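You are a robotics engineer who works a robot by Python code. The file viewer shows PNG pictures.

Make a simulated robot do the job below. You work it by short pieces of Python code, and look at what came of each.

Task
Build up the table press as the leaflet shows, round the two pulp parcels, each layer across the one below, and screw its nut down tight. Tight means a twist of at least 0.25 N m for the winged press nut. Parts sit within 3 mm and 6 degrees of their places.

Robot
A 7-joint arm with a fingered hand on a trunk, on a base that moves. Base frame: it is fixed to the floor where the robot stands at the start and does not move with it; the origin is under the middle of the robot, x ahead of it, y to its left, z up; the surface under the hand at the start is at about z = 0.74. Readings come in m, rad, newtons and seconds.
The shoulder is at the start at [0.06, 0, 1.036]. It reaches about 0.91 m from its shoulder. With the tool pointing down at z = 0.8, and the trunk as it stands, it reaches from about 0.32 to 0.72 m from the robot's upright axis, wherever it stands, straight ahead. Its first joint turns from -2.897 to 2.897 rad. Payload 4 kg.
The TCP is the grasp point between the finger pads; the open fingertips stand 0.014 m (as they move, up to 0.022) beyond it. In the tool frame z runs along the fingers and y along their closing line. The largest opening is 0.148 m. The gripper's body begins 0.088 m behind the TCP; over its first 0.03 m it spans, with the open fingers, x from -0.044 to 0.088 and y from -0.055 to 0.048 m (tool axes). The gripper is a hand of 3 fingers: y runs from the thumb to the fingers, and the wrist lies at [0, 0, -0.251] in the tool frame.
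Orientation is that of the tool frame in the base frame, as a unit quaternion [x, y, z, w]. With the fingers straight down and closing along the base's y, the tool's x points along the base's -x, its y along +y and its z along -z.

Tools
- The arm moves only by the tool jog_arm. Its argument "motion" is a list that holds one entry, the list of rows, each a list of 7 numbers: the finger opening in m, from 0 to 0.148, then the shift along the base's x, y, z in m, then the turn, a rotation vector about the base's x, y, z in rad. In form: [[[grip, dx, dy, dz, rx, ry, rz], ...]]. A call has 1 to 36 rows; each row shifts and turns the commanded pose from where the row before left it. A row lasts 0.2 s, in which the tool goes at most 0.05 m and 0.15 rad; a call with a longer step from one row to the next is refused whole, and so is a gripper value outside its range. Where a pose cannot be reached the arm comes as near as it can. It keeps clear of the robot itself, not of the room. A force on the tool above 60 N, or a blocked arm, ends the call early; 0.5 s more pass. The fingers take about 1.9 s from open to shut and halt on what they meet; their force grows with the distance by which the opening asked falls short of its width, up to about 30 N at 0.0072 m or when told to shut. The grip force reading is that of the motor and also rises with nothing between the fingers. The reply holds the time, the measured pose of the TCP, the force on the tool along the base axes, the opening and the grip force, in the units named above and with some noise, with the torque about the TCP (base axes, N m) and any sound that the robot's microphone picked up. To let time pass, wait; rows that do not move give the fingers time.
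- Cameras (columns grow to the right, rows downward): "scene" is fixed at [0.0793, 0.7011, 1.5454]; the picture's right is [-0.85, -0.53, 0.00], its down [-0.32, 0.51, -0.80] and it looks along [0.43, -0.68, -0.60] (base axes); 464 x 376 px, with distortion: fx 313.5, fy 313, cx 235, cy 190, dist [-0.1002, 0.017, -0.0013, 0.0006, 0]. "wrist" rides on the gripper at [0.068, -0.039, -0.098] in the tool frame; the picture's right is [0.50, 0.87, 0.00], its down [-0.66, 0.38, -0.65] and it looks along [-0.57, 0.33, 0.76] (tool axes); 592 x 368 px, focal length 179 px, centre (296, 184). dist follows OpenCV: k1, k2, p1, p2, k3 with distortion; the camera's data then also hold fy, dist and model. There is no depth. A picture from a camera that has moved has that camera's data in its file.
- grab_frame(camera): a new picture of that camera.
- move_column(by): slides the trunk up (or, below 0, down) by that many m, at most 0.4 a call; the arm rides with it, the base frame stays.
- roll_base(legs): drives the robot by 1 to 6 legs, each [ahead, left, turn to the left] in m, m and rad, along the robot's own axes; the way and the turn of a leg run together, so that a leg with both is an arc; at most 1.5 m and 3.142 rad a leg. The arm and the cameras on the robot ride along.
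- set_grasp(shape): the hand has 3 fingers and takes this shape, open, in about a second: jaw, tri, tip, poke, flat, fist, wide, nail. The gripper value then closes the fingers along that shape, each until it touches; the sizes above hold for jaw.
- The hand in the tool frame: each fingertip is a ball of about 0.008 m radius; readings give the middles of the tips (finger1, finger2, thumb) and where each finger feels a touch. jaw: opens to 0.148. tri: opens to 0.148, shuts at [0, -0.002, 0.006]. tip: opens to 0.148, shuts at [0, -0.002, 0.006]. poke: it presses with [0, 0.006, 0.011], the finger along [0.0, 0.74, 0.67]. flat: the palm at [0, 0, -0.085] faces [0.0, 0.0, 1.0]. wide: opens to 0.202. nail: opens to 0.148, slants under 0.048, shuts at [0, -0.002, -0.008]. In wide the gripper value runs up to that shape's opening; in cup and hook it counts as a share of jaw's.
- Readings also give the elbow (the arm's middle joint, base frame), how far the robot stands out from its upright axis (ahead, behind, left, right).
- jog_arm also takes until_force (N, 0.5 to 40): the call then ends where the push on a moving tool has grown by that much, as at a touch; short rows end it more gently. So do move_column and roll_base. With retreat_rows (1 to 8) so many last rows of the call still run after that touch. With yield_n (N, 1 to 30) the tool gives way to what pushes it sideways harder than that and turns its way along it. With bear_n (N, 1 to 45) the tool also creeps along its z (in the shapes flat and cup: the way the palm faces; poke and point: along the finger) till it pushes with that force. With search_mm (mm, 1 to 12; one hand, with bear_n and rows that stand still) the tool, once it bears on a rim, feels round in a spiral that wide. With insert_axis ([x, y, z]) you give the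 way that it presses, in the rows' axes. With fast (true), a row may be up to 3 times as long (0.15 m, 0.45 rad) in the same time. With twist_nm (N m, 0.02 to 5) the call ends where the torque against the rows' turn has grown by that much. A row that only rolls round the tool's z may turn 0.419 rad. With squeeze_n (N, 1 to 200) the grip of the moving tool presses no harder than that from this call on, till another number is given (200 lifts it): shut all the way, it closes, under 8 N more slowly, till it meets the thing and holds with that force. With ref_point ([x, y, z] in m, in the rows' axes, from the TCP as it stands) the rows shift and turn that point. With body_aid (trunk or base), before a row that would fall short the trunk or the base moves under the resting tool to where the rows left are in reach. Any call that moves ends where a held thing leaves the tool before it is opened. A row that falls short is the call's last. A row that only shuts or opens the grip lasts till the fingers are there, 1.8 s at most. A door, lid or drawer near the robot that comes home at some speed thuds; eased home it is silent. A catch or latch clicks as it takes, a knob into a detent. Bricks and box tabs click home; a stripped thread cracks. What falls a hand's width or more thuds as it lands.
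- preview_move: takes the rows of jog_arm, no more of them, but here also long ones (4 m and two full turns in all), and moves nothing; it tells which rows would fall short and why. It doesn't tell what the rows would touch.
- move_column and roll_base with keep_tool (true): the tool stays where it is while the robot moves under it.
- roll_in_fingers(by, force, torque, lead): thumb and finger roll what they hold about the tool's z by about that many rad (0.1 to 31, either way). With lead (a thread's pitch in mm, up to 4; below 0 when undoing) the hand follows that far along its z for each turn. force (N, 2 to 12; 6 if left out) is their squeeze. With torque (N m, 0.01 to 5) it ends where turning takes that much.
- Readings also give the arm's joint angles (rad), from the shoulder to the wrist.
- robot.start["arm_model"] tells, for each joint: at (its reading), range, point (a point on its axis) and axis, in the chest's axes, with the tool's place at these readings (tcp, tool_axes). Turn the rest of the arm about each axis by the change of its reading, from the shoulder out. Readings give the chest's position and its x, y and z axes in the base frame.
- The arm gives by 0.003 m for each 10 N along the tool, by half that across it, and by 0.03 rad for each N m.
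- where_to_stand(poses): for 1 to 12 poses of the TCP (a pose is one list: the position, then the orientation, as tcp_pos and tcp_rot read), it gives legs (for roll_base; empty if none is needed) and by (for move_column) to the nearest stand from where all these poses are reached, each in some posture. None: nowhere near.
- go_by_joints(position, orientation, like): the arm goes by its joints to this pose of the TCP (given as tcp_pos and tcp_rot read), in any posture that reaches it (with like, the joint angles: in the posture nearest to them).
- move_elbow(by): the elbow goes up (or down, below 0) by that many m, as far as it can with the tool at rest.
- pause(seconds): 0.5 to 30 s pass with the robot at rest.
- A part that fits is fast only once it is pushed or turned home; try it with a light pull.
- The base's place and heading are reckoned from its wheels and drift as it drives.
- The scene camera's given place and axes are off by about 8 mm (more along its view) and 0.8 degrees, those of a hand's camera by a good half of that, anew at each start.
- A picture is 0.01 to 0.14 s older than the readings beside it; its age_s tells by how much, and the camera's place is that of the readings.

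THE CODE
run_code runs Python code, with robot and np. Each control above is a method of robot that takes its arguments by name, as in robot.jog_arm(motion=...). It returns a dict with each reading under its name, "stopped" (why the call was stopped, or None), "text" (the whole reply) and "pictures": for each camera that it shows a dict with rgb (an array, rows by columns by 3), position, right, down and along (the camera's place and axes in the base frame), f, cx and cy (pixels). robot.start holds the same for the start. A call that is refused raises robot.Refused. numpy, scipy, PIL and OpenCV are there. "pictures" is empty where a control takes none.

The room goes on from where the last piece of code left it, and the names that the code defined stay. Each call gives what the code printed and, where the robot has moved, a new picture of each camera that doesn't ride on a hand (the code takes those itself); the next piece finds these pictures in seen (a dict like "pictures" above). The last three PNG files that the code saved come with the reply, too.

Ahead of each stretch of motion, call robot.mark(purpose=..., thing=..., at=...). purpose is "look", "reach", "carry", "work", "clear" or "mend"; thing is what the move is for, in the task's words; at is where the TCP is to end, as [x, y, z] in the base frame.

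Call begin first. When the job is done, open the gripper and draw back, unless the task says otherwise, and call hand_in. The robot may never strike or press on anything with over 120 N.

Request:
begin()

```text
The code runs in /workdir/runs/start0.
clock: 0.0
tcp_pos: [0.2107, -0.2559, 1.1402]
tcp_rot: [-0.001, 1.0, -0.001, 0.0]
force: [0.4, -0.1, 0.0]
moment: [0.0, -0.02, 0.03]
finger_gap: 0.1478
grasp_force: 0.1
shape: jaw
fingertips: [[0.0712, 0.0407, 0.0061], [-0.0715, 0.0413, 0.0061], [-0.0001, -0.0818, 0.0057]]
joint angles: [0.269, -0.246, -0.614, 1.817, -0.141, 1.527, -2.431]
elbow: [0.0033, -0.0026, 1.3688]
trunk travel left (down, up): [-0.471, 0.119]
robot x, y, heading: [-0.0018, -0.0022, 0.001]
stands out: [0.293, 0.285, 0.31, 0.347]
chest position: [-0.0006, -0.0003, 1.0367]
chest axes: [[1.0, 0.0, 0.0], [0.0, 1.0, 0.0], [0.0, 0.0, 1.0]]
at 0 s; pictures: scene
```

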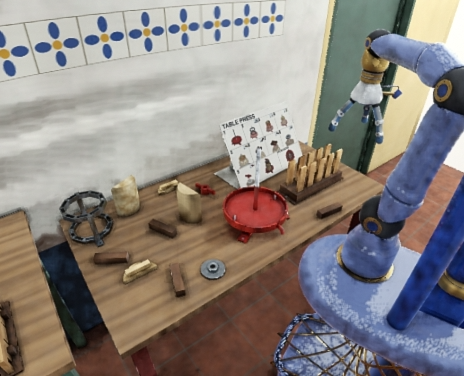

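```python
from PIL import Image
import cv2
print({k:v for k,v in robot.start.items() if k not in('pictures',)})
r=robot.grab_frame(camera="scene"); p=r['pictures']['scene']
print({k:v for k,v in p.items() if k!='rgb'})
Image.fromarray(p['rgb']).resize((464*3,376*3),Image.LANCZOS).save('s.png')
r=robot.grab_frame(camera="wrist"); w=r['pictures']['wrist']
print({k:v for k,v in w.items() if k!='rgb'})
Image.fromarray(w['rgb']).resize((592*2,368*2),Image.LANCZOS).save('w.png')
```

```text
{'stopped': None, 'text': 'clock: 0.0\ntcp_pos: [0.2107, -0.2559, 1.1402]\ntcp_rot: [-0.001, 1.0, -0.001, 0.0]\nforce: [0.4, -0.1, 0.0]\nmoment: [0.0, -0.02, 0.03]\nfinger_gap: 0.1478\ngrasp_force: 0.1\nshape: jaw\nfingertips: [[0.0712, 0.0407, 0.0061], [-0.0715, 0.0413, 0.0061], [-0.0001, -0.0818, 0.0057]]\njoint angles: [0.269, -0.246, -0.614, 1.817, -0.141, 1.527, -2.431]\nelbow: [0.0033, -0.0026, 1.3688]\ntrunk travel left (down, up): [-0.471, 0.119]\nrobot x, y, heading: [-0.0018, -0.0022, 0.001]\nstands out: [0.293, 0.285, 0.31, 0.347]\nchest position: [-0.0006, -0.0003, 1.0367]\nchest axes: [[1.0, 0.0, 0.0], [0.0, 1.0, 0.0], [0.0, 0.0, 1.0]]', 'clock': 0.0, 'tcp_pos': [0.2107, -0.2559, 1.1402], 'tcp_rot': [-0.001, 1.0, -0.001, 0.0], 'force': [0.4, -0.1, 0.0], 'moment': [0.0, -0.02, 0.03], 'finger_gap': 0.1478, 'grasp_force': 0.1, 'shape': 'jaw', 'fingertips': [[0.0712, 0.0407, 0.0061], [-0.0715, 0.0413, 0.0061], [-0.0001, -0.0818, 0.0057]], 'joint angles': [0.269, -0.246, -0.614, 1.817, -0.141, 1.527, -2.431], 'elbow': [0.0033, -0.0026, 1.3688], 'trunk travel left (down, up)': [-0.471, 0.119], 'robot x, y, heading': [-0.0018, -0.0022, 0.001], 'stands out': [0.293, 0.285, 0.31, 0.347], 'chest position': [-0.0006, -0.0003, 1.0367], 'chest axes': [[1.0, 0.0, 0.0], [0.0, 1.0, 0.0], [0.0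, 0.0, 1.0]], 'arm_model': {'at': [0.26808, -0.24662, -0.61366, 1.81759, -0.1412, 1.52751, -2.43194], 'range': [[-2.86234, 2.86234], [-1.46608, 2.05949], [-2.56563, 2.56563], [0.03491, 2.56563], [-2.86234, 2.86234], [-2.00713, 2.00713], [-3.00197, 3.00197]], 'point': [[0.06, 0.0, -0.1617], [0.06, 0.0, 0.0002], [0.0363, 0.0065, 0.0981], [0.0031, -0.0062, 0.3339], [0.0676, -0.0892, 0.3655], [0.2108, -0.2558, 0.356], [0.2108, -0.2558, 0.286]], 'axis': [[0.0, 0.0, -1.0], [0.2648, 0.9643, 0.0], [-0.2354, 0.0646, 0.9697], [0.755, 0.6405, 0.1406], [0.651, -0.7578, -0.0434], [0.7586, 0.6516, 0.0], [0.0, 0.0001, -1.0]], 'slides': [False, False, False, False, False, False, False], 'tcp': [0.2108, -0.2558, 0.1053], 'tool_axes': [[-1.0, -0.0001, 0.0], [-0.0001, 1.0, 0.0001], [0.0, 0.0001, -1.0]]}}
{'position': array([0.0793, 0.7011, 1.5454]), 'right': array([-0.8458, -0.5335,  0.    ]), 'down': array([-0.3206,  0.5082, -0.7993]), 'along': array([ 0.4264, -0.6761, -0.6009]), 'f': 313.5, 'cx': 235.0, 'cy': 190.0, 'fy': 313.0, 'dist': array([-0.1002,  0.017 , -0.0013,  0.0006,  0.    ]), 'model': 'radial', 'age_s': 0.027}
{'position': array([ 0.1438, -0.2949,  1.2396]), 'right': array([-0.5005,  0.8657, -0.0014]), 'down': array([0.6541, 0.3792, 0.6545]), 'along': array([ 0.5672,  0.3267, -0.7561]), 'f': 178.6, 'cx': 296.0, 'cy': 184.0, 'age_s': 0.029}
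at 0 s; pictures: s.png, w.png
```

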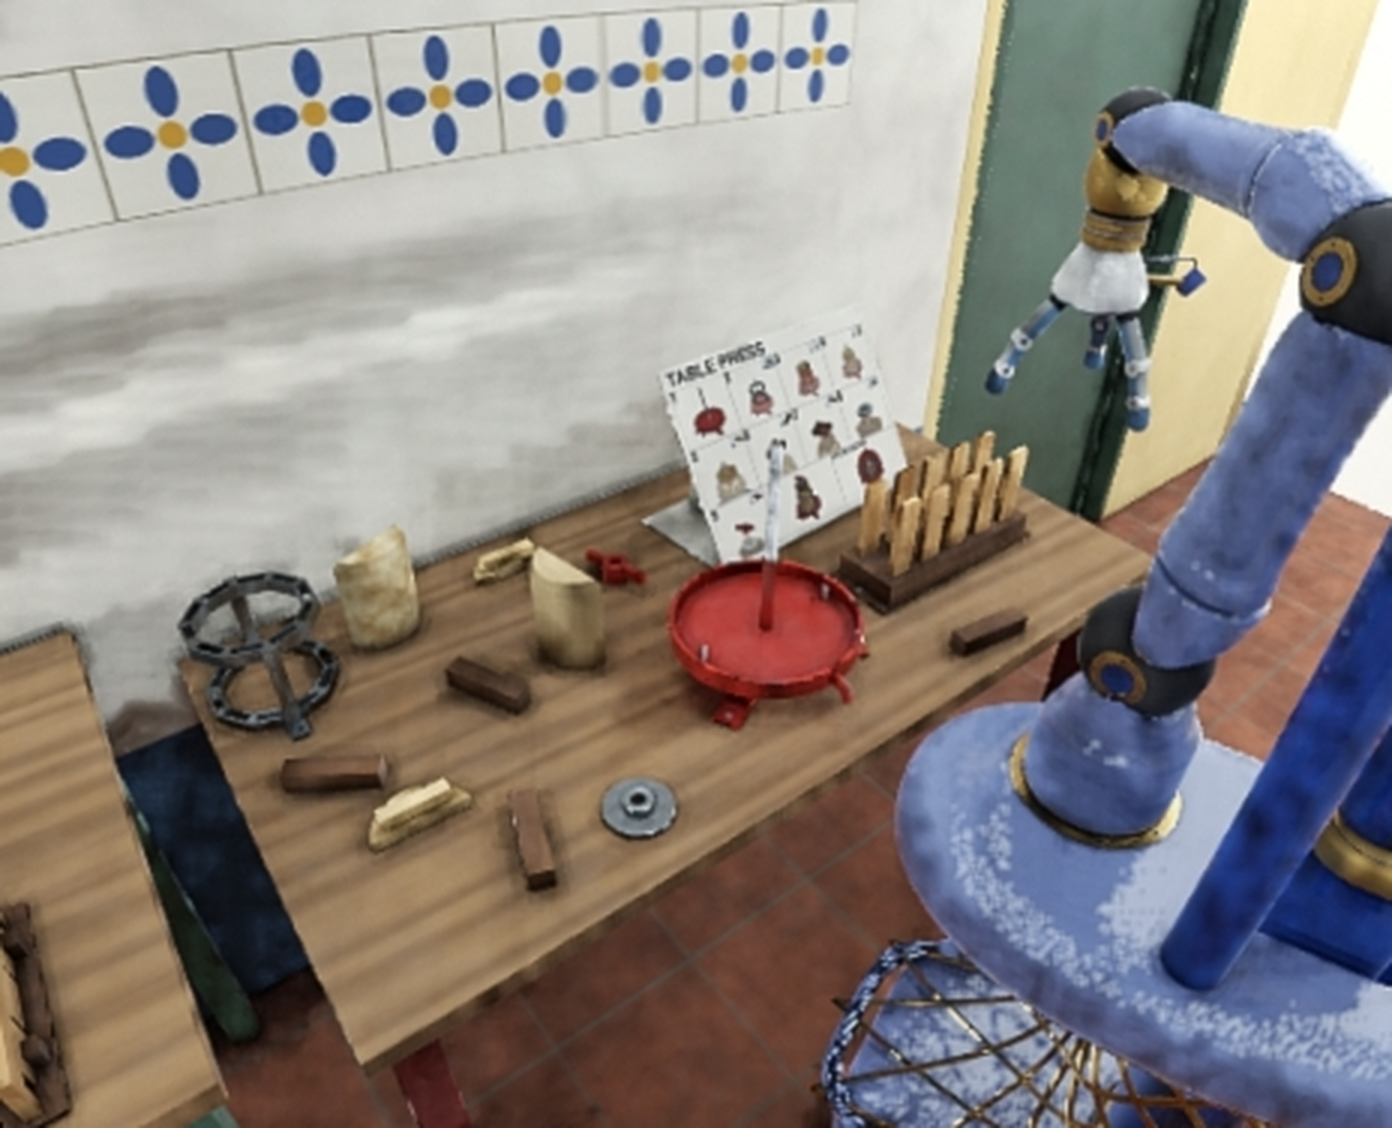

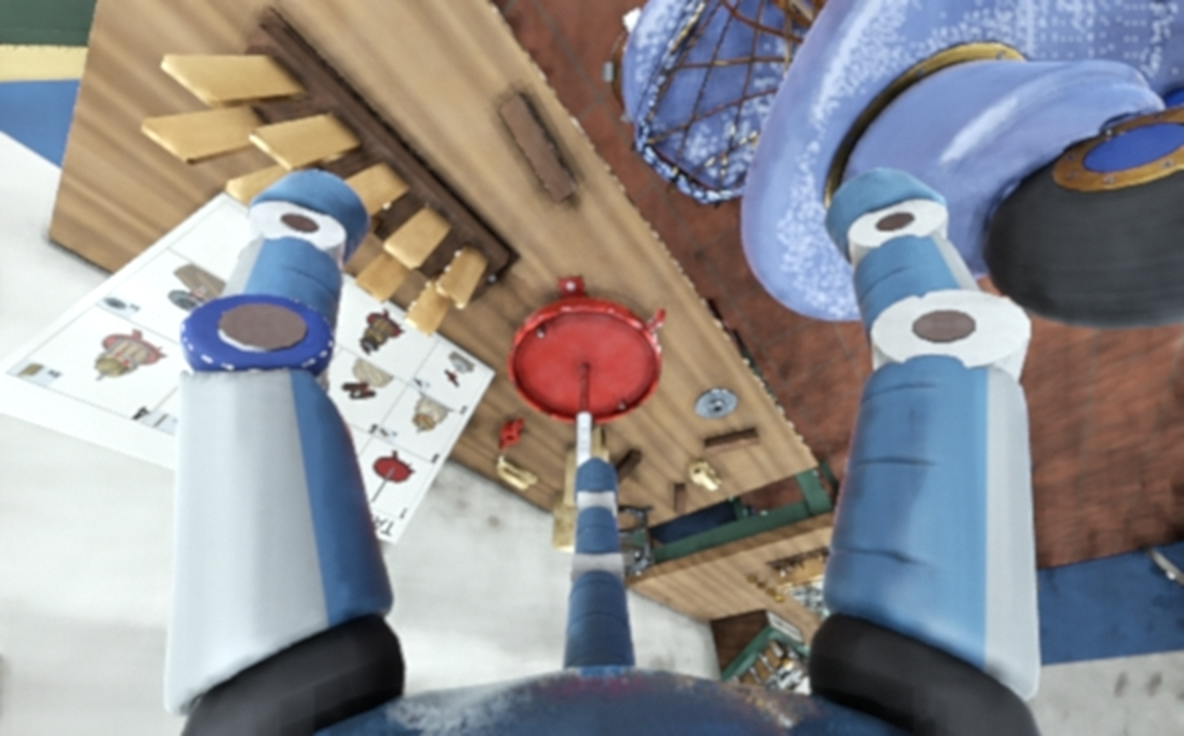

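```python
from scipy.spatial.transform import Rotation as Rot
def grab(cam,n=6):
    ps=[robot.grab_frame(camera=cam)['pictures'][cam] for i in range(n)]
    p=dict(ps[-1]); p['rgb']=np.mean([q['rgb'].astype(float) for q in ps],0)
    for k in ('position','right','down','along'):
        p[k]=np.mean([q[k] for q in ps],0)
    return p
def crop(p,x0,y0,x1,y1,s,name,gam=1.0,grid=0):
    a=p['rgb'][y0:y1,x0:x1].astype(np.float32)
    a=255*(np.clip(a,0,255)/255)**gam
    a=cv2.resize(a,None,fx=s,fy=s,interpolation=cv2.INTER_CUBIC)
    a=np.clip(a,0,255).astype(np.uint8).copy()
    if grid:
        for x in range((x0//grid+1)*grid,x1,grid):
            X=int((x-x0+0.5)*s); cv2.line(a,(X,0),(X,8),(0,255,0),1); cv2.putText(a,str(x),(X-12,20),0,0.4,(0,255,0),1)
        for y in range((y0//grid+1)*grid,y1,grid):
            Y=int((y-y0+0.5)*s); cv2.line(a,(0,Y),(8,Y),(0,255,0),1); cv2.putText(a,str(y),(10,Y+4),0,0.4,(0,255,0),1)
    if name: Image.fromarray(a).save(name)
    return a
def ray(p,u,v):
    if 'dist' in p:
        K=np.array([[p['f'],0,p['cx']],[0,p['fy'],p['cy']],[0,0,1]])
        x,y=cv2.undistortPoints(np.array([[[u,v]]],float),K,p['dist'])[0,0]
    else: x,y=(u-p['cx'])/p['f'],(v-p['cy'])/p['f']
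    d=x*p['right']+y*p['down']+p['along']; return d/np.linalg.norm(d)
def onz(p,u,v,z):
    d=ray(p,u,v); return p['position']+d*(z-p['position'][2])/d[2]
def proj(p,X):
    X=np.atleast_2d(np.array(X,float))-p['position']
    c=np.stack([X@p['right'],X@p['down'],X@p['along']],1)
    if 'dist' in p:
        K=np.array([[p['f'],0,p['cx']],[0,p['fy'],p['cy']],[0,0,1]])
        return cv2.projectPoints(c,np.zeros(3),np.zeros(3),K,p['dist'])[0][:,0]
    return np.stack([p['cx']+p['f']*c[:,0]/c[:,2],p['cy']+p['f']*c[:,1]/c[:,2]],1)
S0=grab('scene',12); W0=grab('wrist',12)
crop(S0,205,95,350,250,8,'a.png',grid=10)
crop(S0,50,165,240,310,7,'b.png',grid=10)
crop(W0,0,0,350,280,4,'c.png',grid=20)
```

```text
at 0 s; pictures: a.png, b.png, c.png
```

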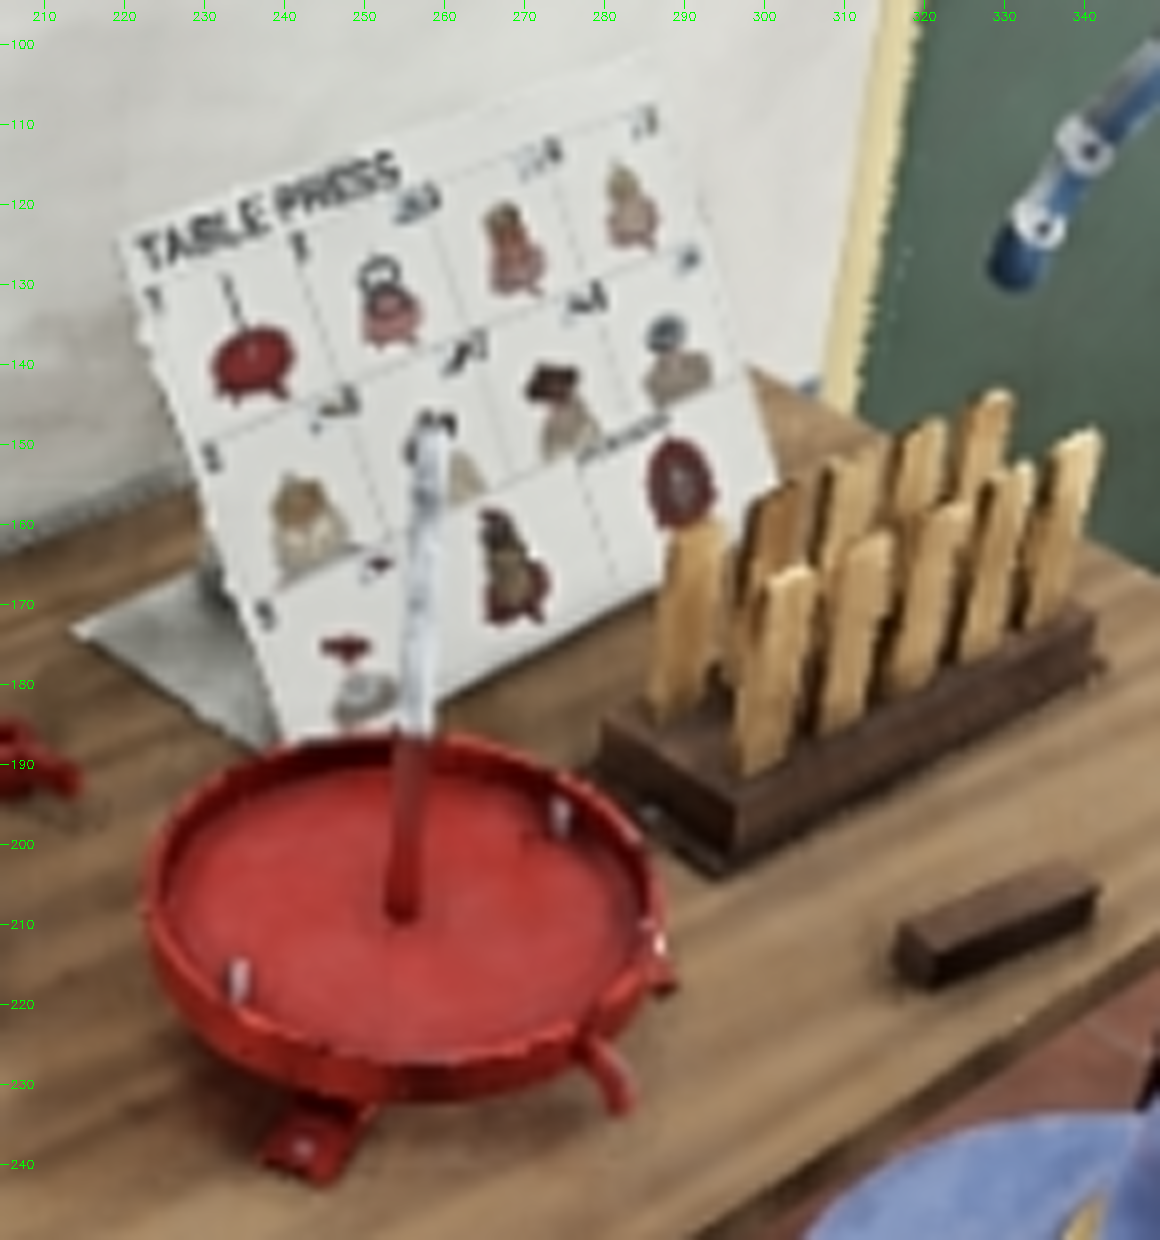

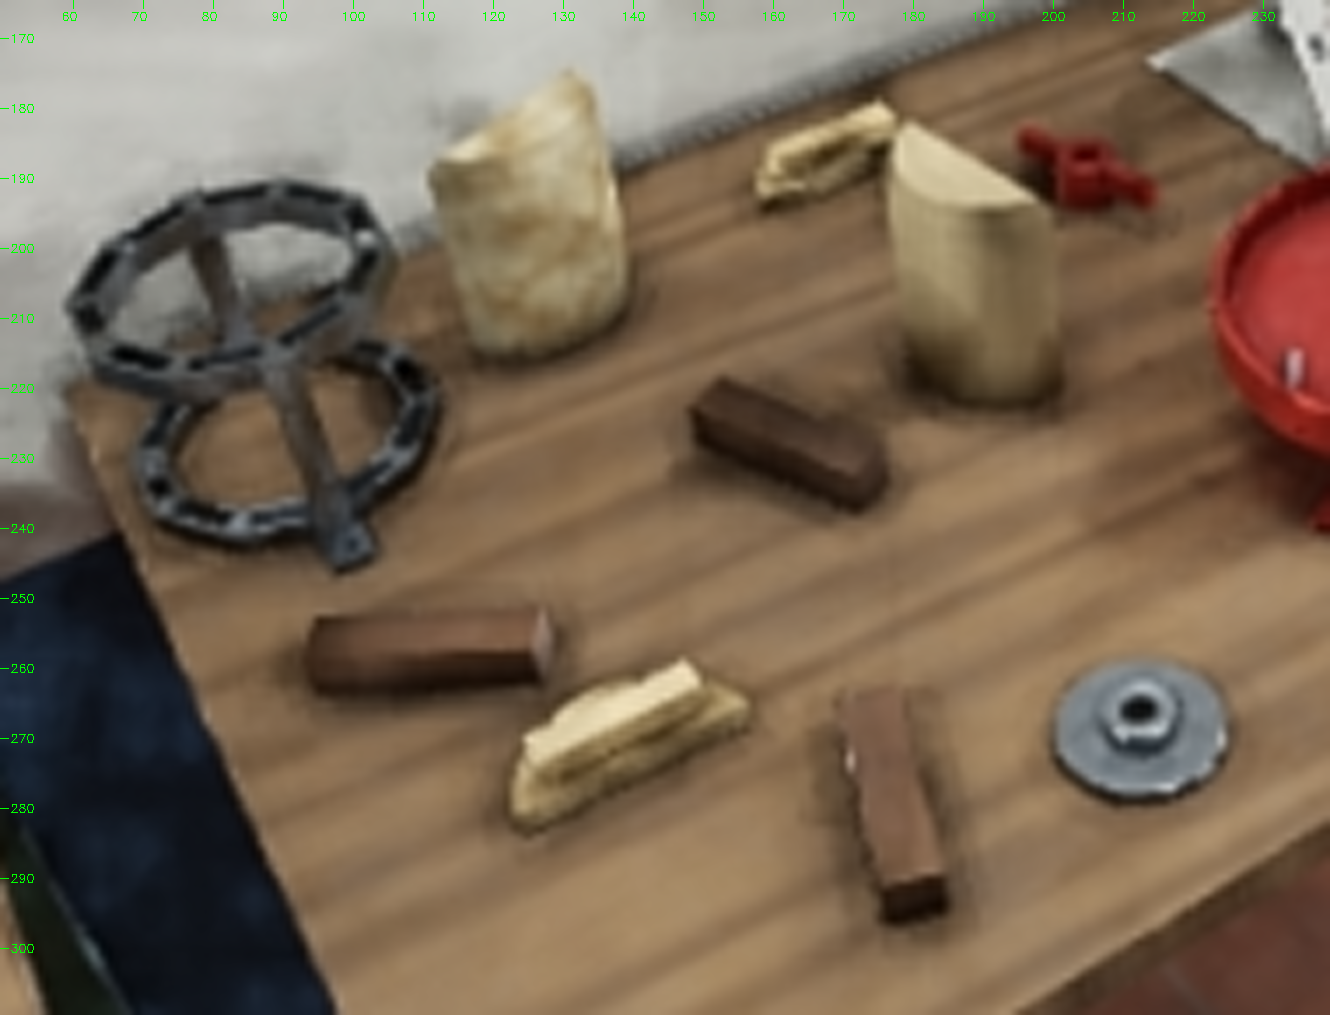

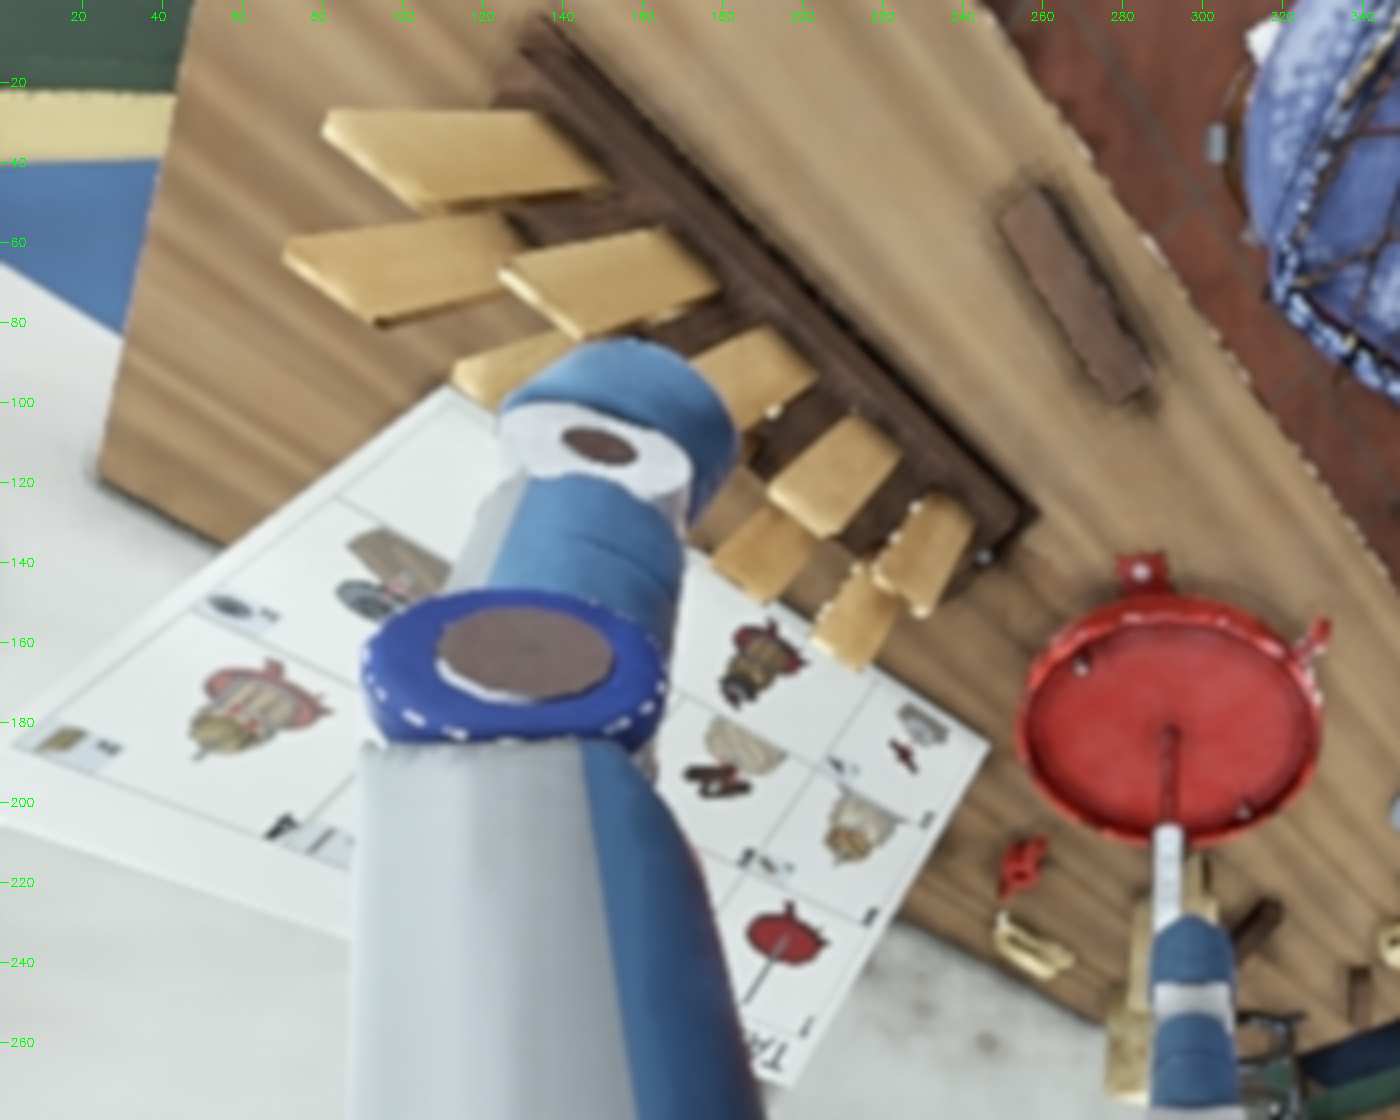

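```python
np.set_printoptions(precision=4,suppress=True,linewidth=150)
def tri(obs):
    A=np.zeros((3,3));b=np.zeros(3)
    for p,u,v in obs:
        d=ray(p,u,v);M=np.eye(3)-np.outer(d,d);A+=M;b+=M@p['position']
    X=np.linalg.solve(A,b)
    return X,[np.round(proj(p,X)[0]-[u,v],1) for p,u,v in obs]
print('rod foot',tri([(S0,254.8,208.5),(W0,291.7,183)]))
print('pinA top',tri([(S0,274.5,194.5),(W0,269.7,166)]))
print('pinB top',tri([(S0,234.3,215),(W0,310.5,202.5)]))
print('leaf TL',tri([(S0,219,124),(W0,197,271)]))
print('leaf BL',tri([(S0,241,192),(W0,247,186)]))
print('leaf TR',tri([(S0,286,101),(W0,-15,197)]))
print('washer',tri([(S0,212,266),(W0,358,202)]))
print('stave',tri([(S0,339.5,149),(W0,93,41)]))
print('stave',tri([(S0,303,166.5),(W0,225,149)]))
for n,(u,v,z) in dict(cageb=(91,227,.75),caget=(83,204,.85),parA=(127,210,.74),parB=(190,217,.74),halfA=(167,187,.75),halfB=(139,271,.75),nut=(204,189,.755),washer=(212,269,.745),b1=(162,226,.76),b2=(111,255,.76),b3=(177,276,.76),b4=(329,208,.76),t1=(120,355,.74),t2=(60,221,.74),t3=(384,185,.74),t4=(298,141,.74)).items():
    print(n,onz(S0,u,v,z))
```

```text
rod foot (array([ 0.4995, -0.1081,  0.7727]), [array([0.3, 0.3]), array([-0.2,  0.4])])
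pinA top (array([ 0.4647, -0.2064,  0.7878]), [array([0.7, 0.8]), array([-0.6,  1.1])])
pinB top (array([ 0.5307, -0.0127,  0.7953]), [array([0.4, 0.6]), array([-0.4,  0.6])])
leaf TL (array([ 0.7748, -0.2758,  0.9954]), [array([-0.3, -1.7]), array([ 1.7, -2.3])])
leaf BL (array([ 0.6363, -0.23  ,  0.7202]), [array([-0.1, -0.2]), array([ 0.2, -0.2])])
leaf TR (array([ 0.6635, -0.6971,  0.9836]), [array([ 0. , -1.8]), array([ 6.8, -3. ])])
washer (array([0.4843, 0.1876, 0.7421]), [array([1.7, 1.8]), array([-1.1,  1.7])])
stave (array([ 0.3325, -0.5868,  0.8532]), [array([0.5, 0.5]), array([-0.7,  1.8])])
stave (array([ 0.4103, -0.3332,  0.8717]), [array([0.1, 0.1]), array([-0.2,  0.3])])
cageb [0.9745 0.287  0.75  ]
caget [0.9866 0.2788 0.85  ]
parA [0.944  0.1374 0.74  ]
parB [0.7048 0.0337 0.74  ]
halfA [ 0.9023 -0.056   0.75  ]
halfB [0.6728 0.3327 0.75  ]
nut [ 0.7545 -0.1244  0.755 ]
washer [0.4847 0.1962 0.745 ]
b1 [0.7448 0.144  0.76  ]
b2 [0.7928 0.3419 0.76  ]
b3 [0.5521 0.2864 0.76  ]
b4 [ 0.2635 -0.2791  0.76  ]
t1 [0.5231 0.5536 0.74  ]
t2 [1.1192 0.3291 0.74  ]
t3 [ 0.1075 -0.591   0.74  ]
t4 [ 0.5979 -0.7634  0.74  ]
at 0 s; pictures: none, as the robot has not moved
```

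```python
def online(p,u,v,xy):
    d=ray(p,u,v);o=p['position'];t=((np.array(xy)-o[:2])@d[:2])/(d[:2]@d[:2]);return o+t*d
print('rodtop',online(S0,258.5,148.5,[.4995,-.108]))
print('thread start',online(S0,256.5,186,[.4995,-.108]))
print('platform ring',online(S0,365,266,[.06,0]))
for z in (.76,.8):
    for uv in [(299,268),(305,248),(330,236),(310,303),(350,338),(420,365)]: print(z,uv,onz(S0,*uv,z))
    for uv in [(372,100),(378,135),(400,156),(385,50),(415,5)]: print(z,'w',uv,onz(W0,*uv,z))
print(robot.where_to_stand(poses=[[0.93,0.22,0.85,0,1,0,0]])['text'])
print(robot.where_to_stand(poses=[[0.944,0.137,0.82,0,1,0,0],[0.90,-0.056,0.76,0,1,0,0]])['text'])
crop(S0,250,200,464,376,5,'a.png',grid=10)
crop(W0,296,0,592,368,3,'b.png',grid=20)
```

```text
rodtop [ 0.4983 -0.1086  1.0342]
thread start [ 0.4986 -0.1085  0.8805]
platform ring [ 0.0681 -0.0001  0.8226]
0.76 (299, 268) [0.2468 0.057  0.76  ]
0.76 (305, 248) [ 0.2635 -0.0328  0.76  ]
0.76 (330, 236) [ 0.2097 -0.1324  0.76  ]
0.76 (310, 303) [0.1687 0.1582 0.76  ]
0.76 (350, 338) [0.0373 0.2037 0.76  ]
0.76 (420, 365) [-0.1392  0.1865  0.76  ]
0.76 w (372, 100) [ 0.1648 -0.0621  0.76  ]
0.76 w (378, 135) [0.2247 0.0227 0.76  ]
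0.76 w (400, 156) [0.2404 0.1355 0.76  ]
0.76 w (385, 50) [ 0.0773 -0.1129  0.76  ]
0.76 w (415, 5) [ 0.0006 -0.1172  0.76  ]
0.8 (299, 268) [0.2382 0.0898 0.8   ]
0.8 (305, 248) [0.2541 0.0046 0.8   ]
0.8 (330, 236) [ 0.203 -0.09   0.8  ]
0.8 (310, 303) [0.1642 0.1859 0.8   ]
0.8 (350, 338) [0.0394 0.229  0.8   ]
0.8 (420, 365) [-0.1281  0.2127  0.8   ]
0.8 w (372, 100) [ 0.163  -0.0815  0.8   ]
0.8 w (378, 135) [ 0.218  -0.0037  0.8   ]
0.8 w (400, 156) [0.2324 0.0996 0.8   ]
0.8 w (385, 50) [ 0.0829 -0.1281  0.8   ]
0.8 w (415, 5) [ 0.0126 -0.132   0.8   ]
legs: [[0.375, 0.15, 0.0]]
by: 0.0
legs: [[0.375, 0.15, 0.0]]
by: 0.0
at 0 s; pictures: scene, a.png, b.png
```

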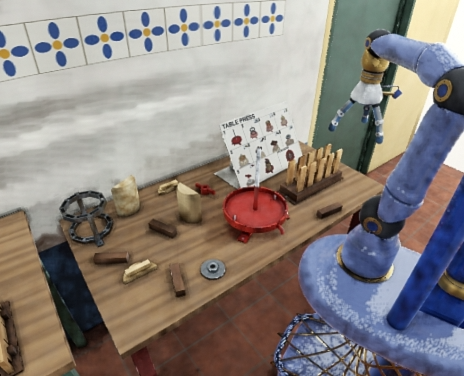

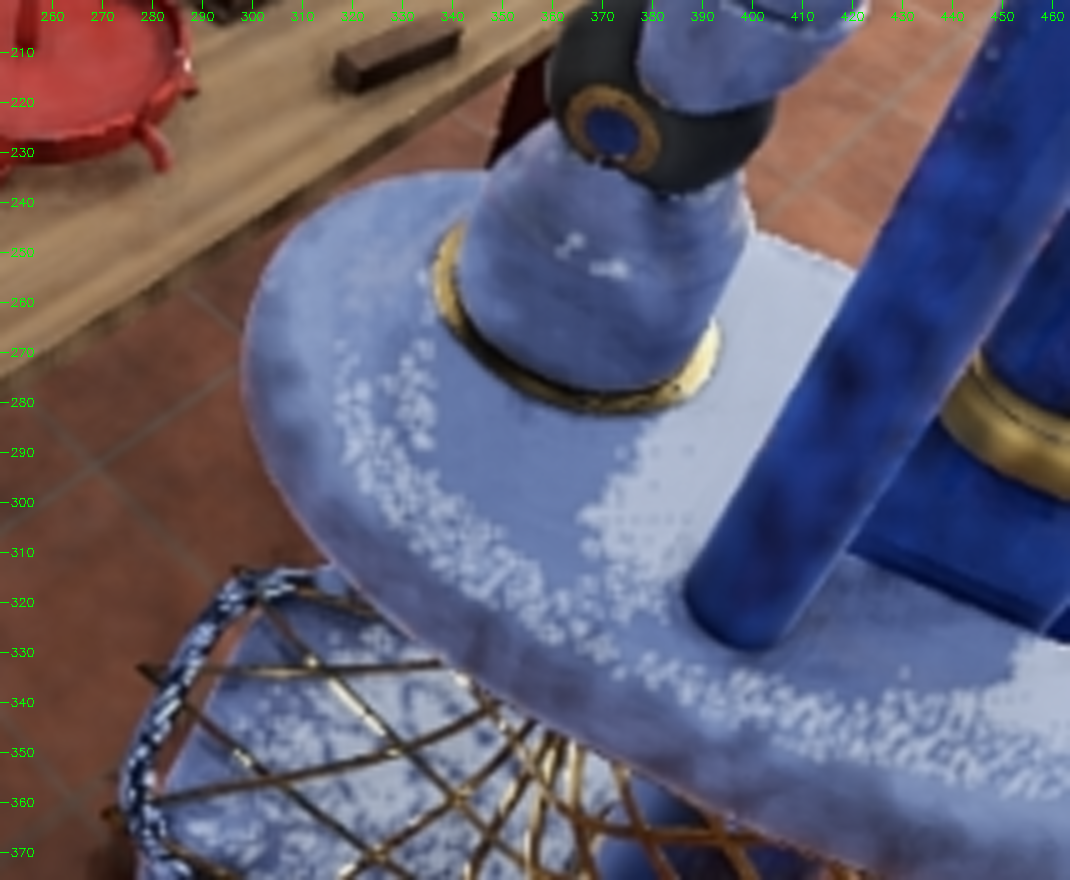

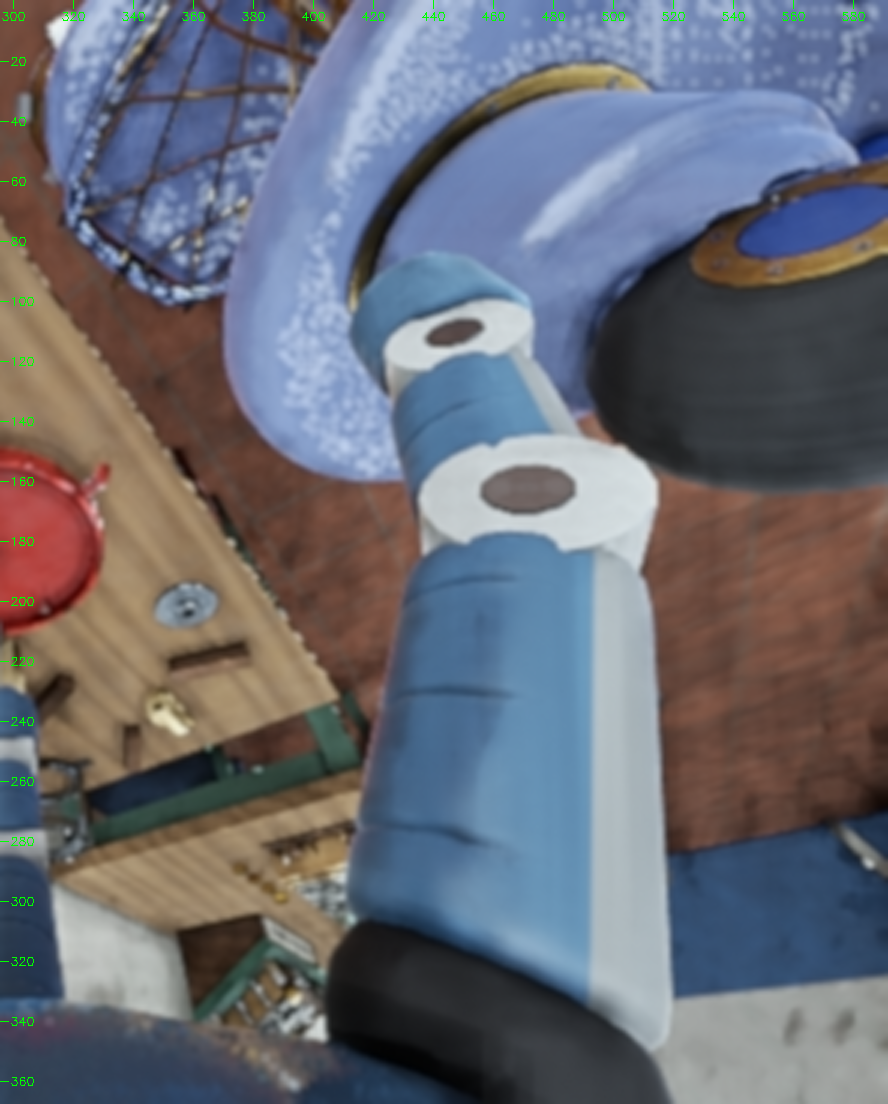

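```python
ST={'r':robot.start}
def upd(r):
    if 'tcp_pos' in r: ST['r']=r
    return r
def cur():
    r=ST['r'];return np.array(r['tcp_pos']),Rot.from_quat(r['tcp_rot'])
CAMP=np.array([0.068,-0.039,-0.098])
P0,R0=cur()
CR=R0.inv().as_matrix()@np.stack([W0['right'],W0['down'],W0['along']],1)
print(R0.inv().apply(W0['position']-P0),CR.T)
def camat(P,R):
    M=R.as_matrix()@CR
    return dict(position=P+R.apply(CAMP),right=M[:,0],down=M[:,1],along=M[:,2],f=178.6,cx=296.,cy=184.)
def Rdown(yaw): return Rot.from_euler('z',yaw,degrees=True)*Rot.from_quat([0,1,0,0])
def tilt(R,az,deg):
    # fingers swing toward azimuth az by deg
    a=np.radians(az);return Rot.from_rotvec(np.radians(deg)*np.array([np.sin(a),-np.cos(a),0]))*R
ED=np.array([np.cos(np.radians(-20)),np.sin(np.radians(-20)),0]);EL=np.array([-ED[1],ED[0],0]);EZ=np.array([0,0,1.])
TL=np.array([0.775,-0.276,0.995]);BL=np.array([0.655,-0.235,0.745]);wd=np.array([-0.28,-0.96,0])*0.42
nrm=np.cross(wd,TL-BL);nrm/=np.linalg.norm(nrm);print(nrm)
leaf=np.array([TL,TL+wd,BL+wd,BL])
print(proj(S0,leaf),proj(W0,leaf))
R1=tilt(Rdown(-47),-17,35)
cp=leaf.mean(0)+nrm*0.27+np.array([0,0,0.03]);P1=cp-R1.apply(CAMP)
c=camat(P1,R1);print(P1,cp,proj(c,leaf))
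tips=P1+R1.apply(np.array(robot.start['fingertips']));print(tips,(tips-BL)@nrm)
im=W0['rgb'].astype(np.uint8).copy()
for i in range(5):
    a=proj(c,[TL+wd*i/4,BL+wd*i/4]).astype(int);cv2.line(im,tuple(a[0]),tuple(a[1]),(0,255,0),1)
for i in range(4):
    q=BL+(TL-BL)*i*0.3;a=proj(c,[q,q+wd]).astype(int);cv2.line(im,tuple(a[0]),tuple(a[1]),(0,255,0),1)
Image.fromarray(im).save('a.png')
```

```text
[ 0.067  -0.0391 -0.0993] [[ 0.4988  0.8667 -0.0003]
 [-0.6549  0.3766 -0.6553]
 [-0.5679  0.3271  0.7554]]
[-0.8563  0.2498  0.452 ]
[[218.7402 122.3192]
 [285.8495  98.3028]
 [299.5012 153.0165]
 [237.8789 185.2712]] [[198.6845 268.5442]
 [ -4.1591 199.3432]
 [114.293  111.6701]
 [242.8744 192.7209]]
[ 0.5401 -0.4251  0.9867] [ 0.425  -0.3897  1.022 ] [[422.2468 211.9303]
 [173.5892 212.5148]
 [144.8978  18.3189]
 [458.2517  13.0334]]
[[ 0.5318 -0.3485  0.958 ]
 [ 0.6081 -0.4459  1.0291]
 [ 0.4905 -0.4841  0.9586]] [0.1735 0.1159 0.1752]
at 0 s; pictures: a.png
```

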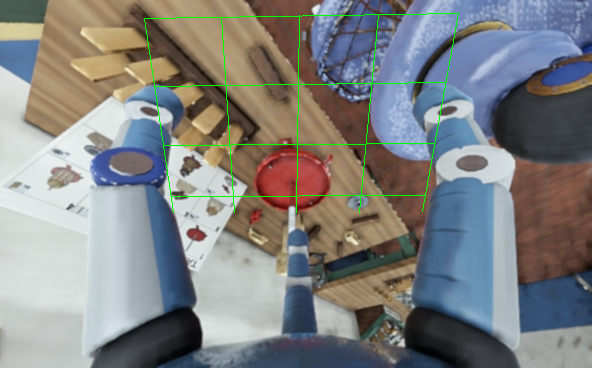

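```python
from scipy.spatial.transform import Slerp
G={'g':0.148}
def plan(wps,start=None,v=0.04,w=0.13,ease=True):
    # wps: list of (P,R,grip); None keeps the value
    P,R=start if start else cur(); g=G['g']; rows=[]
    for k,(P1,R1,g1) in enumerate(wps):
        P1=P if P1 is None else np.array(P1,float);R1=R if R1 is None else R1;g1=g if g1 is None else g1
        rv=(R1*R.inv()).as_rotvec()
        n=max(1,int(np.ceil(max(np.linalg.norm(P1-P)/v,np.linalg.norm(rv)/w)-1e-9)))
        ws=[1.]*n
        if ease and n>=3:
            if k==0: ws=[.5]+ws
            if k==len(wps)-1: ws=ws+[.5]
        ws=np.array(ws)/sum(ws);cs=np.cumsum(ws)
        for a,c in zip(ws,cs): rows.append([float(g+(g1-g)*c),*map(float,(P1-P)*a),*map(float,rv*a)])
        P,R,g=P1,R1,g1
    return rows
def show(r,full=False):
    P=np.array(r['tcp_pos']);print('t',r['clock'],'P',P,'F',r['force'],'M',r['moment'],'gap',r['finger_gap'],'gf',r['grasp_force'],'stop',r['stopped'])
    known=('clock','tcp_','force','moment','finger_gap','grasp_force','shape','fingertips','joint angles','elbow','trunk','robot x','stands out','chest')
    ex=[l for l in r['text'].split('\n') if full or not l.startswith(known)]
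    if ex: print('   ','\n    '.join(ex))
def jog(rows,quiet=False,**k):
    for i in range(0,len(rows),36):
        r=upd(robot.jog_arm(motion=[rows[i:i+36]],**k));G['g']=rows[i:i+36][-1][0]
        if r['stopped']: break
    if not quiet or r['stopped']: show(r)
    return r
def go(wps,v=0.04,w=0.13,ease=True,**k): return jog(plan(wps,v=v,w=w,ease=ease),**k)
def prev(wps,**k): print(robot.preview_move(motion=[plan(wps,v=0.1,w=0.3,ease=False)])['text'])
P1=P1-nrm*0.03
prev([(P1,R1,None)])
robot.mark(purpose="look",thing="leaflet",at=P1.tolist())
r=go([(P1,R1,None)]);show(r,True)
W1=grab('wrist',12)
crop(W1,110,0,490,230,4,'a.png')
```

```text
every row is in reach
fingertips at the last pose, as now bent (base frame): [[0.558, -0.356, 0.946], [0.633, -0.453, 1.016], [0.516, -0.491, 0.945]]
t 3.1 P [ 0.5653 -0.4323  0.974 ] F [0.3, -0.2, 0.1] M [-0.01, -0.03, 0.01] gap 0.1478 gf 0.0 stop None
    joints allow a turn about the tool's z of: [5.236, -2.094]
t 3.1 P [ 0.5653 -0.4323  0.974 ] F [0.3, -0.2, 0.1] M [-0.01, -0.03, 0.01] gap 0.1478 gf 0.0 stop None
    clock: 3.1
    tcp_pos: [0.5653, -0.4323, 0.974]
    tcp_rot: [0.38, 0.875, 0.037, 0.297]
    force: [0.3, -0.2, 0.1]
    moment: [-0.01, -0.03, 0.01]
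    finger_gap: 0.1478
    grasp_force: 0.0
    shape: jaw
    fingertips: [[0.0712, 0.0407, 0.0061], [-0.0715, 0.0413, 0.0061], [-0.0001, -0.0818, 0.0057]]
    joint angles: [0.469, 0.696, -0.555, 1.375, 0.963, 0.805, -2.152]
    elbow: [0.263, -0.1243, 1.2738]
    joints allow a turn about the tool's z of: [5.236, -2.094]
    trunk travel left (down, up): [-0.471, 0.119]
    robot x, y, heading: [-0.0018, -0.0022, 0.001]
    stands out: [0.646, 0.285, 0.31, 0.504]
    chest position: [-0.0007, -0.0002, 1.0362]
    chest axes: [[1.0, 0.0, 0.0001], [0.0, 1.0, -0.0001], [-0.0001, 0.0001, 1.0]]
at 3 s; pictures: scene, a.png
```

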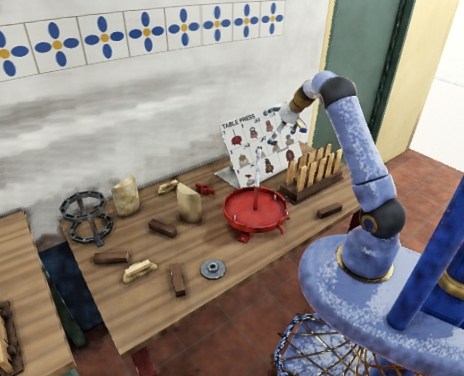

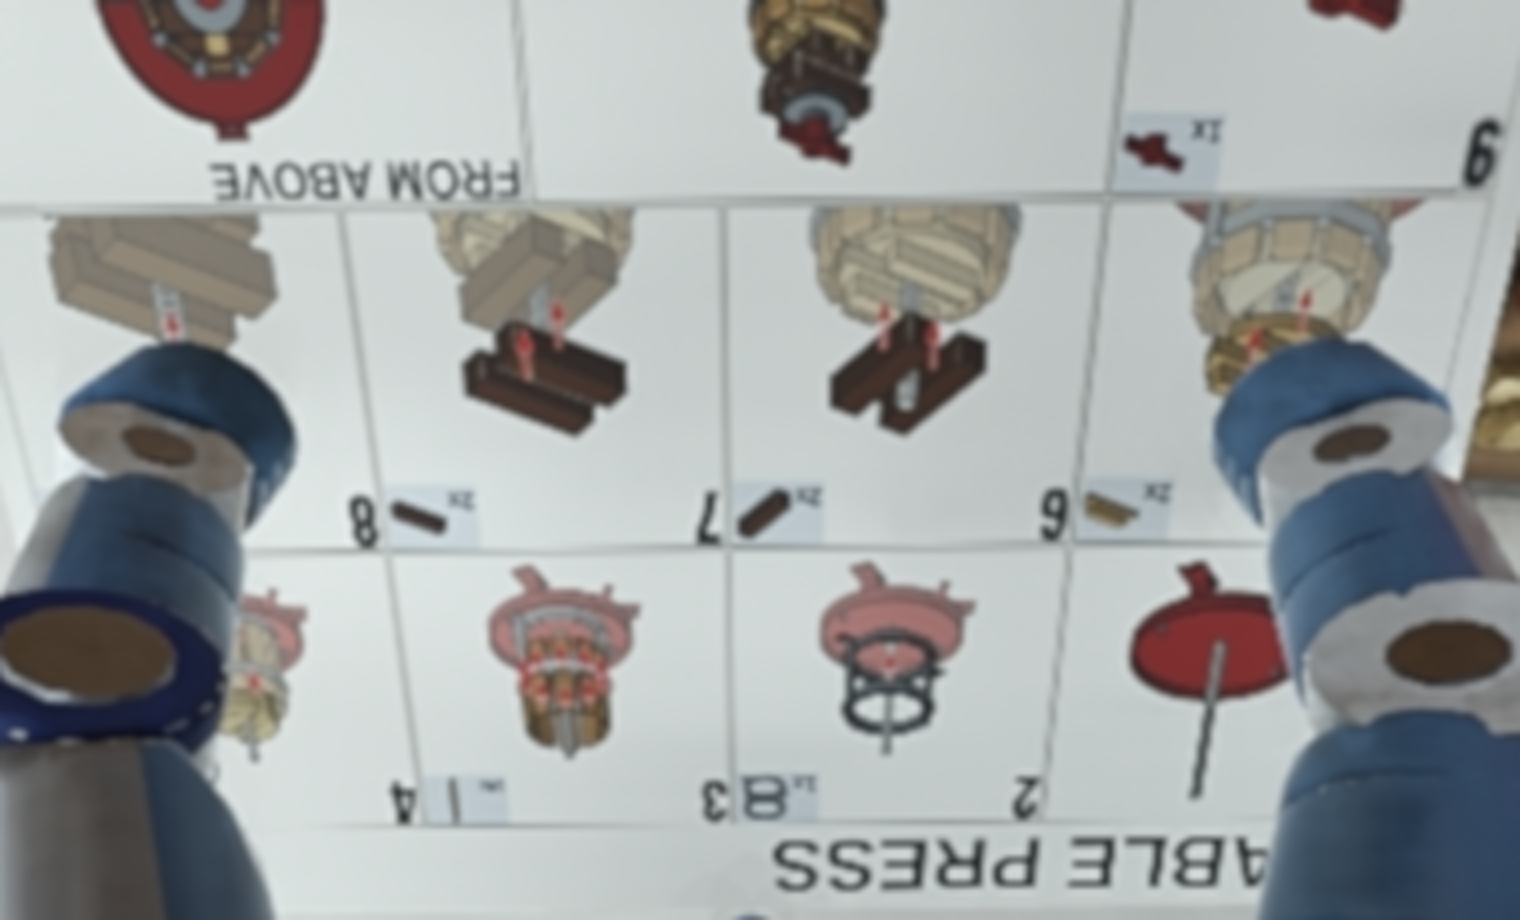

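```python
def rcrop(p,x0,y0,x1,y1,s,name,sharp=1.0):
    q=dict(p);a=p['rgb'].astype(np.float32)
    a=a+sharp*(a-cv2.GaussianBlur(a,(0,0),1.2));q['rgb']=a
    a=crop(q,x0,y0,x1,y1,s,None,gam=0.8)[::-1,::-1];Image.fromarray(a).save(name)
rcrop(W1,150,130,450,215,5,'a.png')
rcrop(W1,200,40,480,120,5,'b.png')
rcrop(W1,110,0,350,100,6,'c.png')
```

```text
at 3 s; pictures: a.png, b.png, c.png
```

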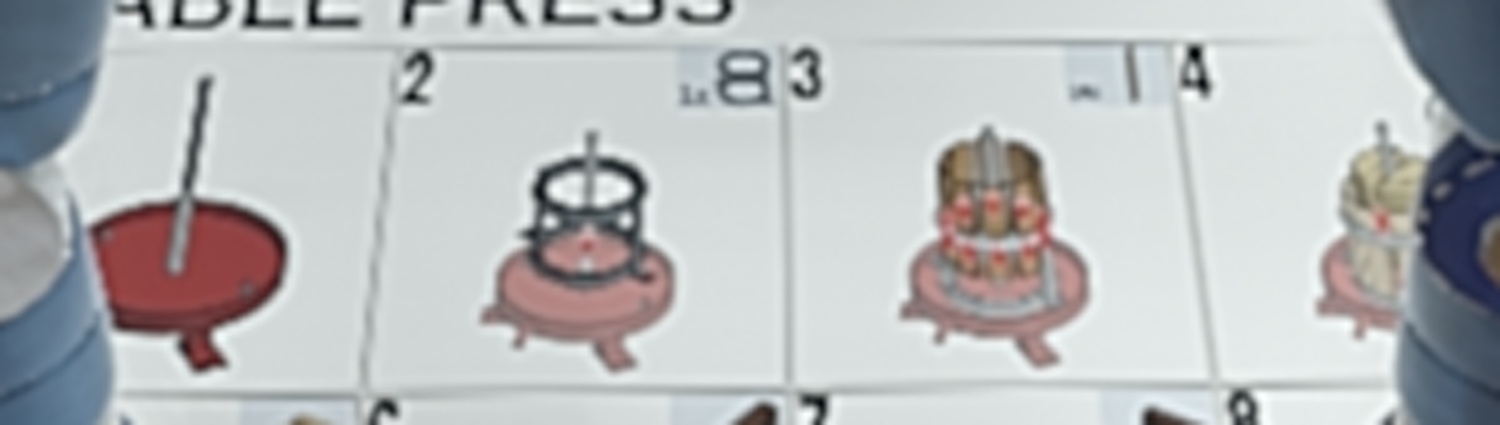

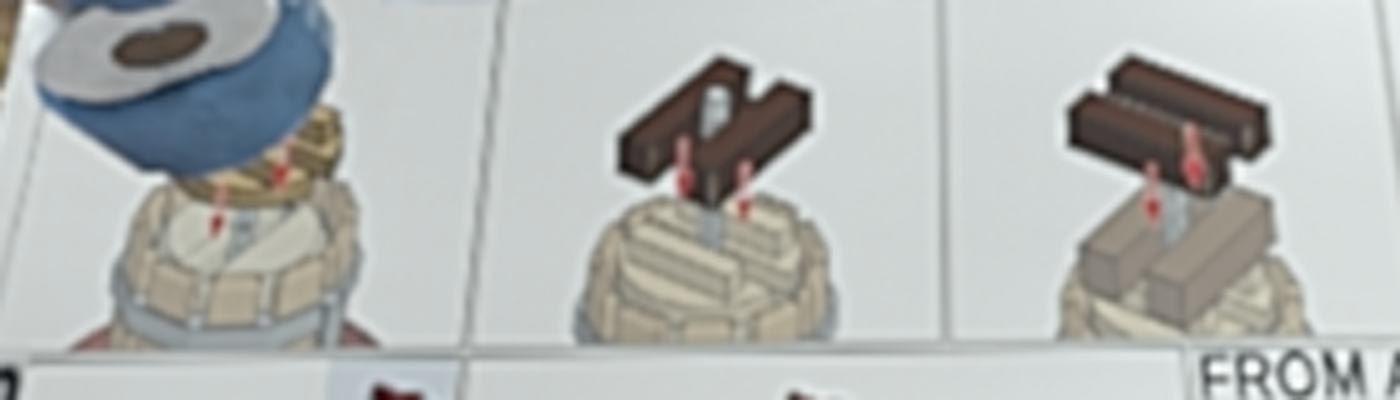

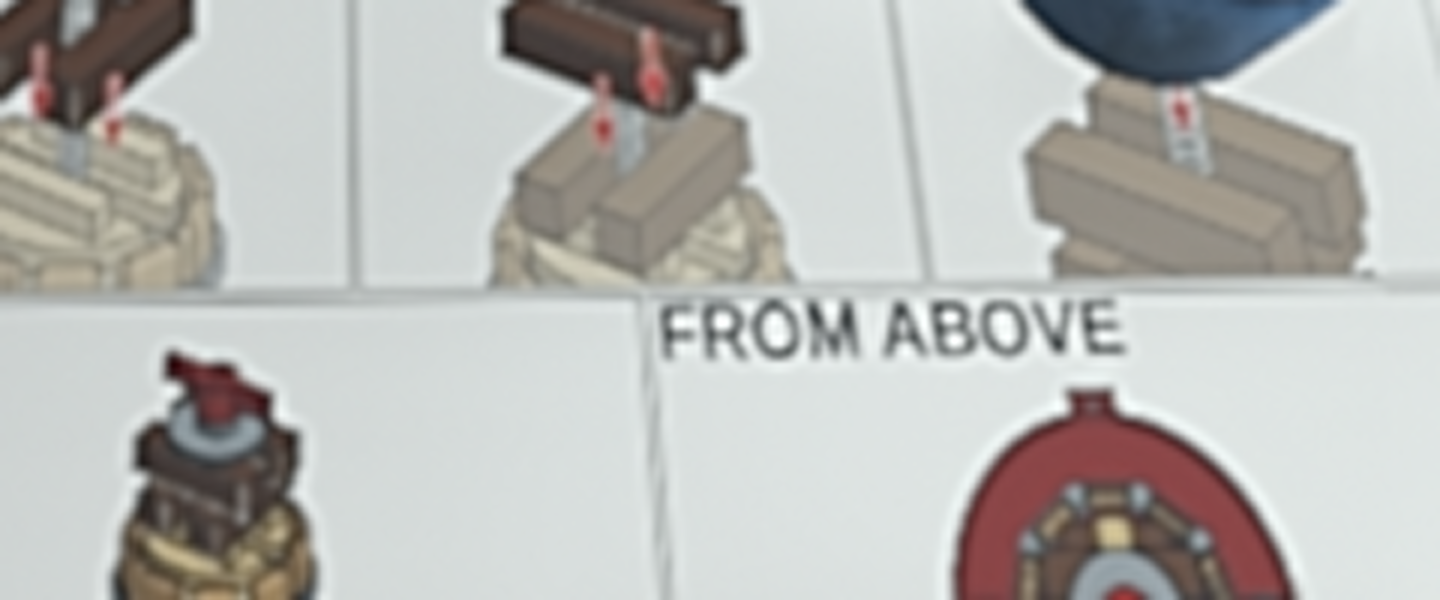

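```python
print(tri([(W1,110+1128/4,195/4-.5+0),(W0,219,169)])) 
print(tri([(W1,110+1070/4,545/4),(W0,190.5,216.5)]))
print(tri([(W1,110+345/4,210/4),(W0,110+0,97)]) )
R2=tilt(Rdown(-47),-17,18)
cp=W1['position']+np.array([0.0,0.01,0.012]);P2=cp-R2.apply(CAMP)
print(P2,P2+R2.apply(np.array(robot.start['fingertips'])))
robot.mark(purpose="look",thing="leaflet",at=P2.tolist())
r=go([(P2,R2,None)])
W2=grab('wrist',12)
rcrop(W2,0,0,592,300,2.5,'a.png')
```

```text
(array([ 0.5896, -0.3414,  0.8011]), [array([  4.5, -51.4]), array([-5.5, 10.9])])
(array([ 0.6749, -0.3575,  0.8956]), [array([ 0. , -0.1]), array([-0.,  0.])])
(array([ 1.1333, -1.2732, -0.123 ]), [array([ 0.4, -2.3]), array([-2.2,  0.6])])
[ 0.5502 -0.4184  0.9526] [[ 0.5351 -0.3397  0.9341]
 [ 0.6271 -0.4419  0.9723]
 [ 0.494  -0.4753  0.9346]]
t 4.5 P [ 0.551  -0.4184  0.9522] F [-0.1, -0.5, 0.7] M [0.0, 0.03, -0.01] gap 0.1478 gf 0.1 stop None
    joints allow a turn about the tool's z of: [5.061, -1.222]
at 4 s; pictures: scene, a.png
```

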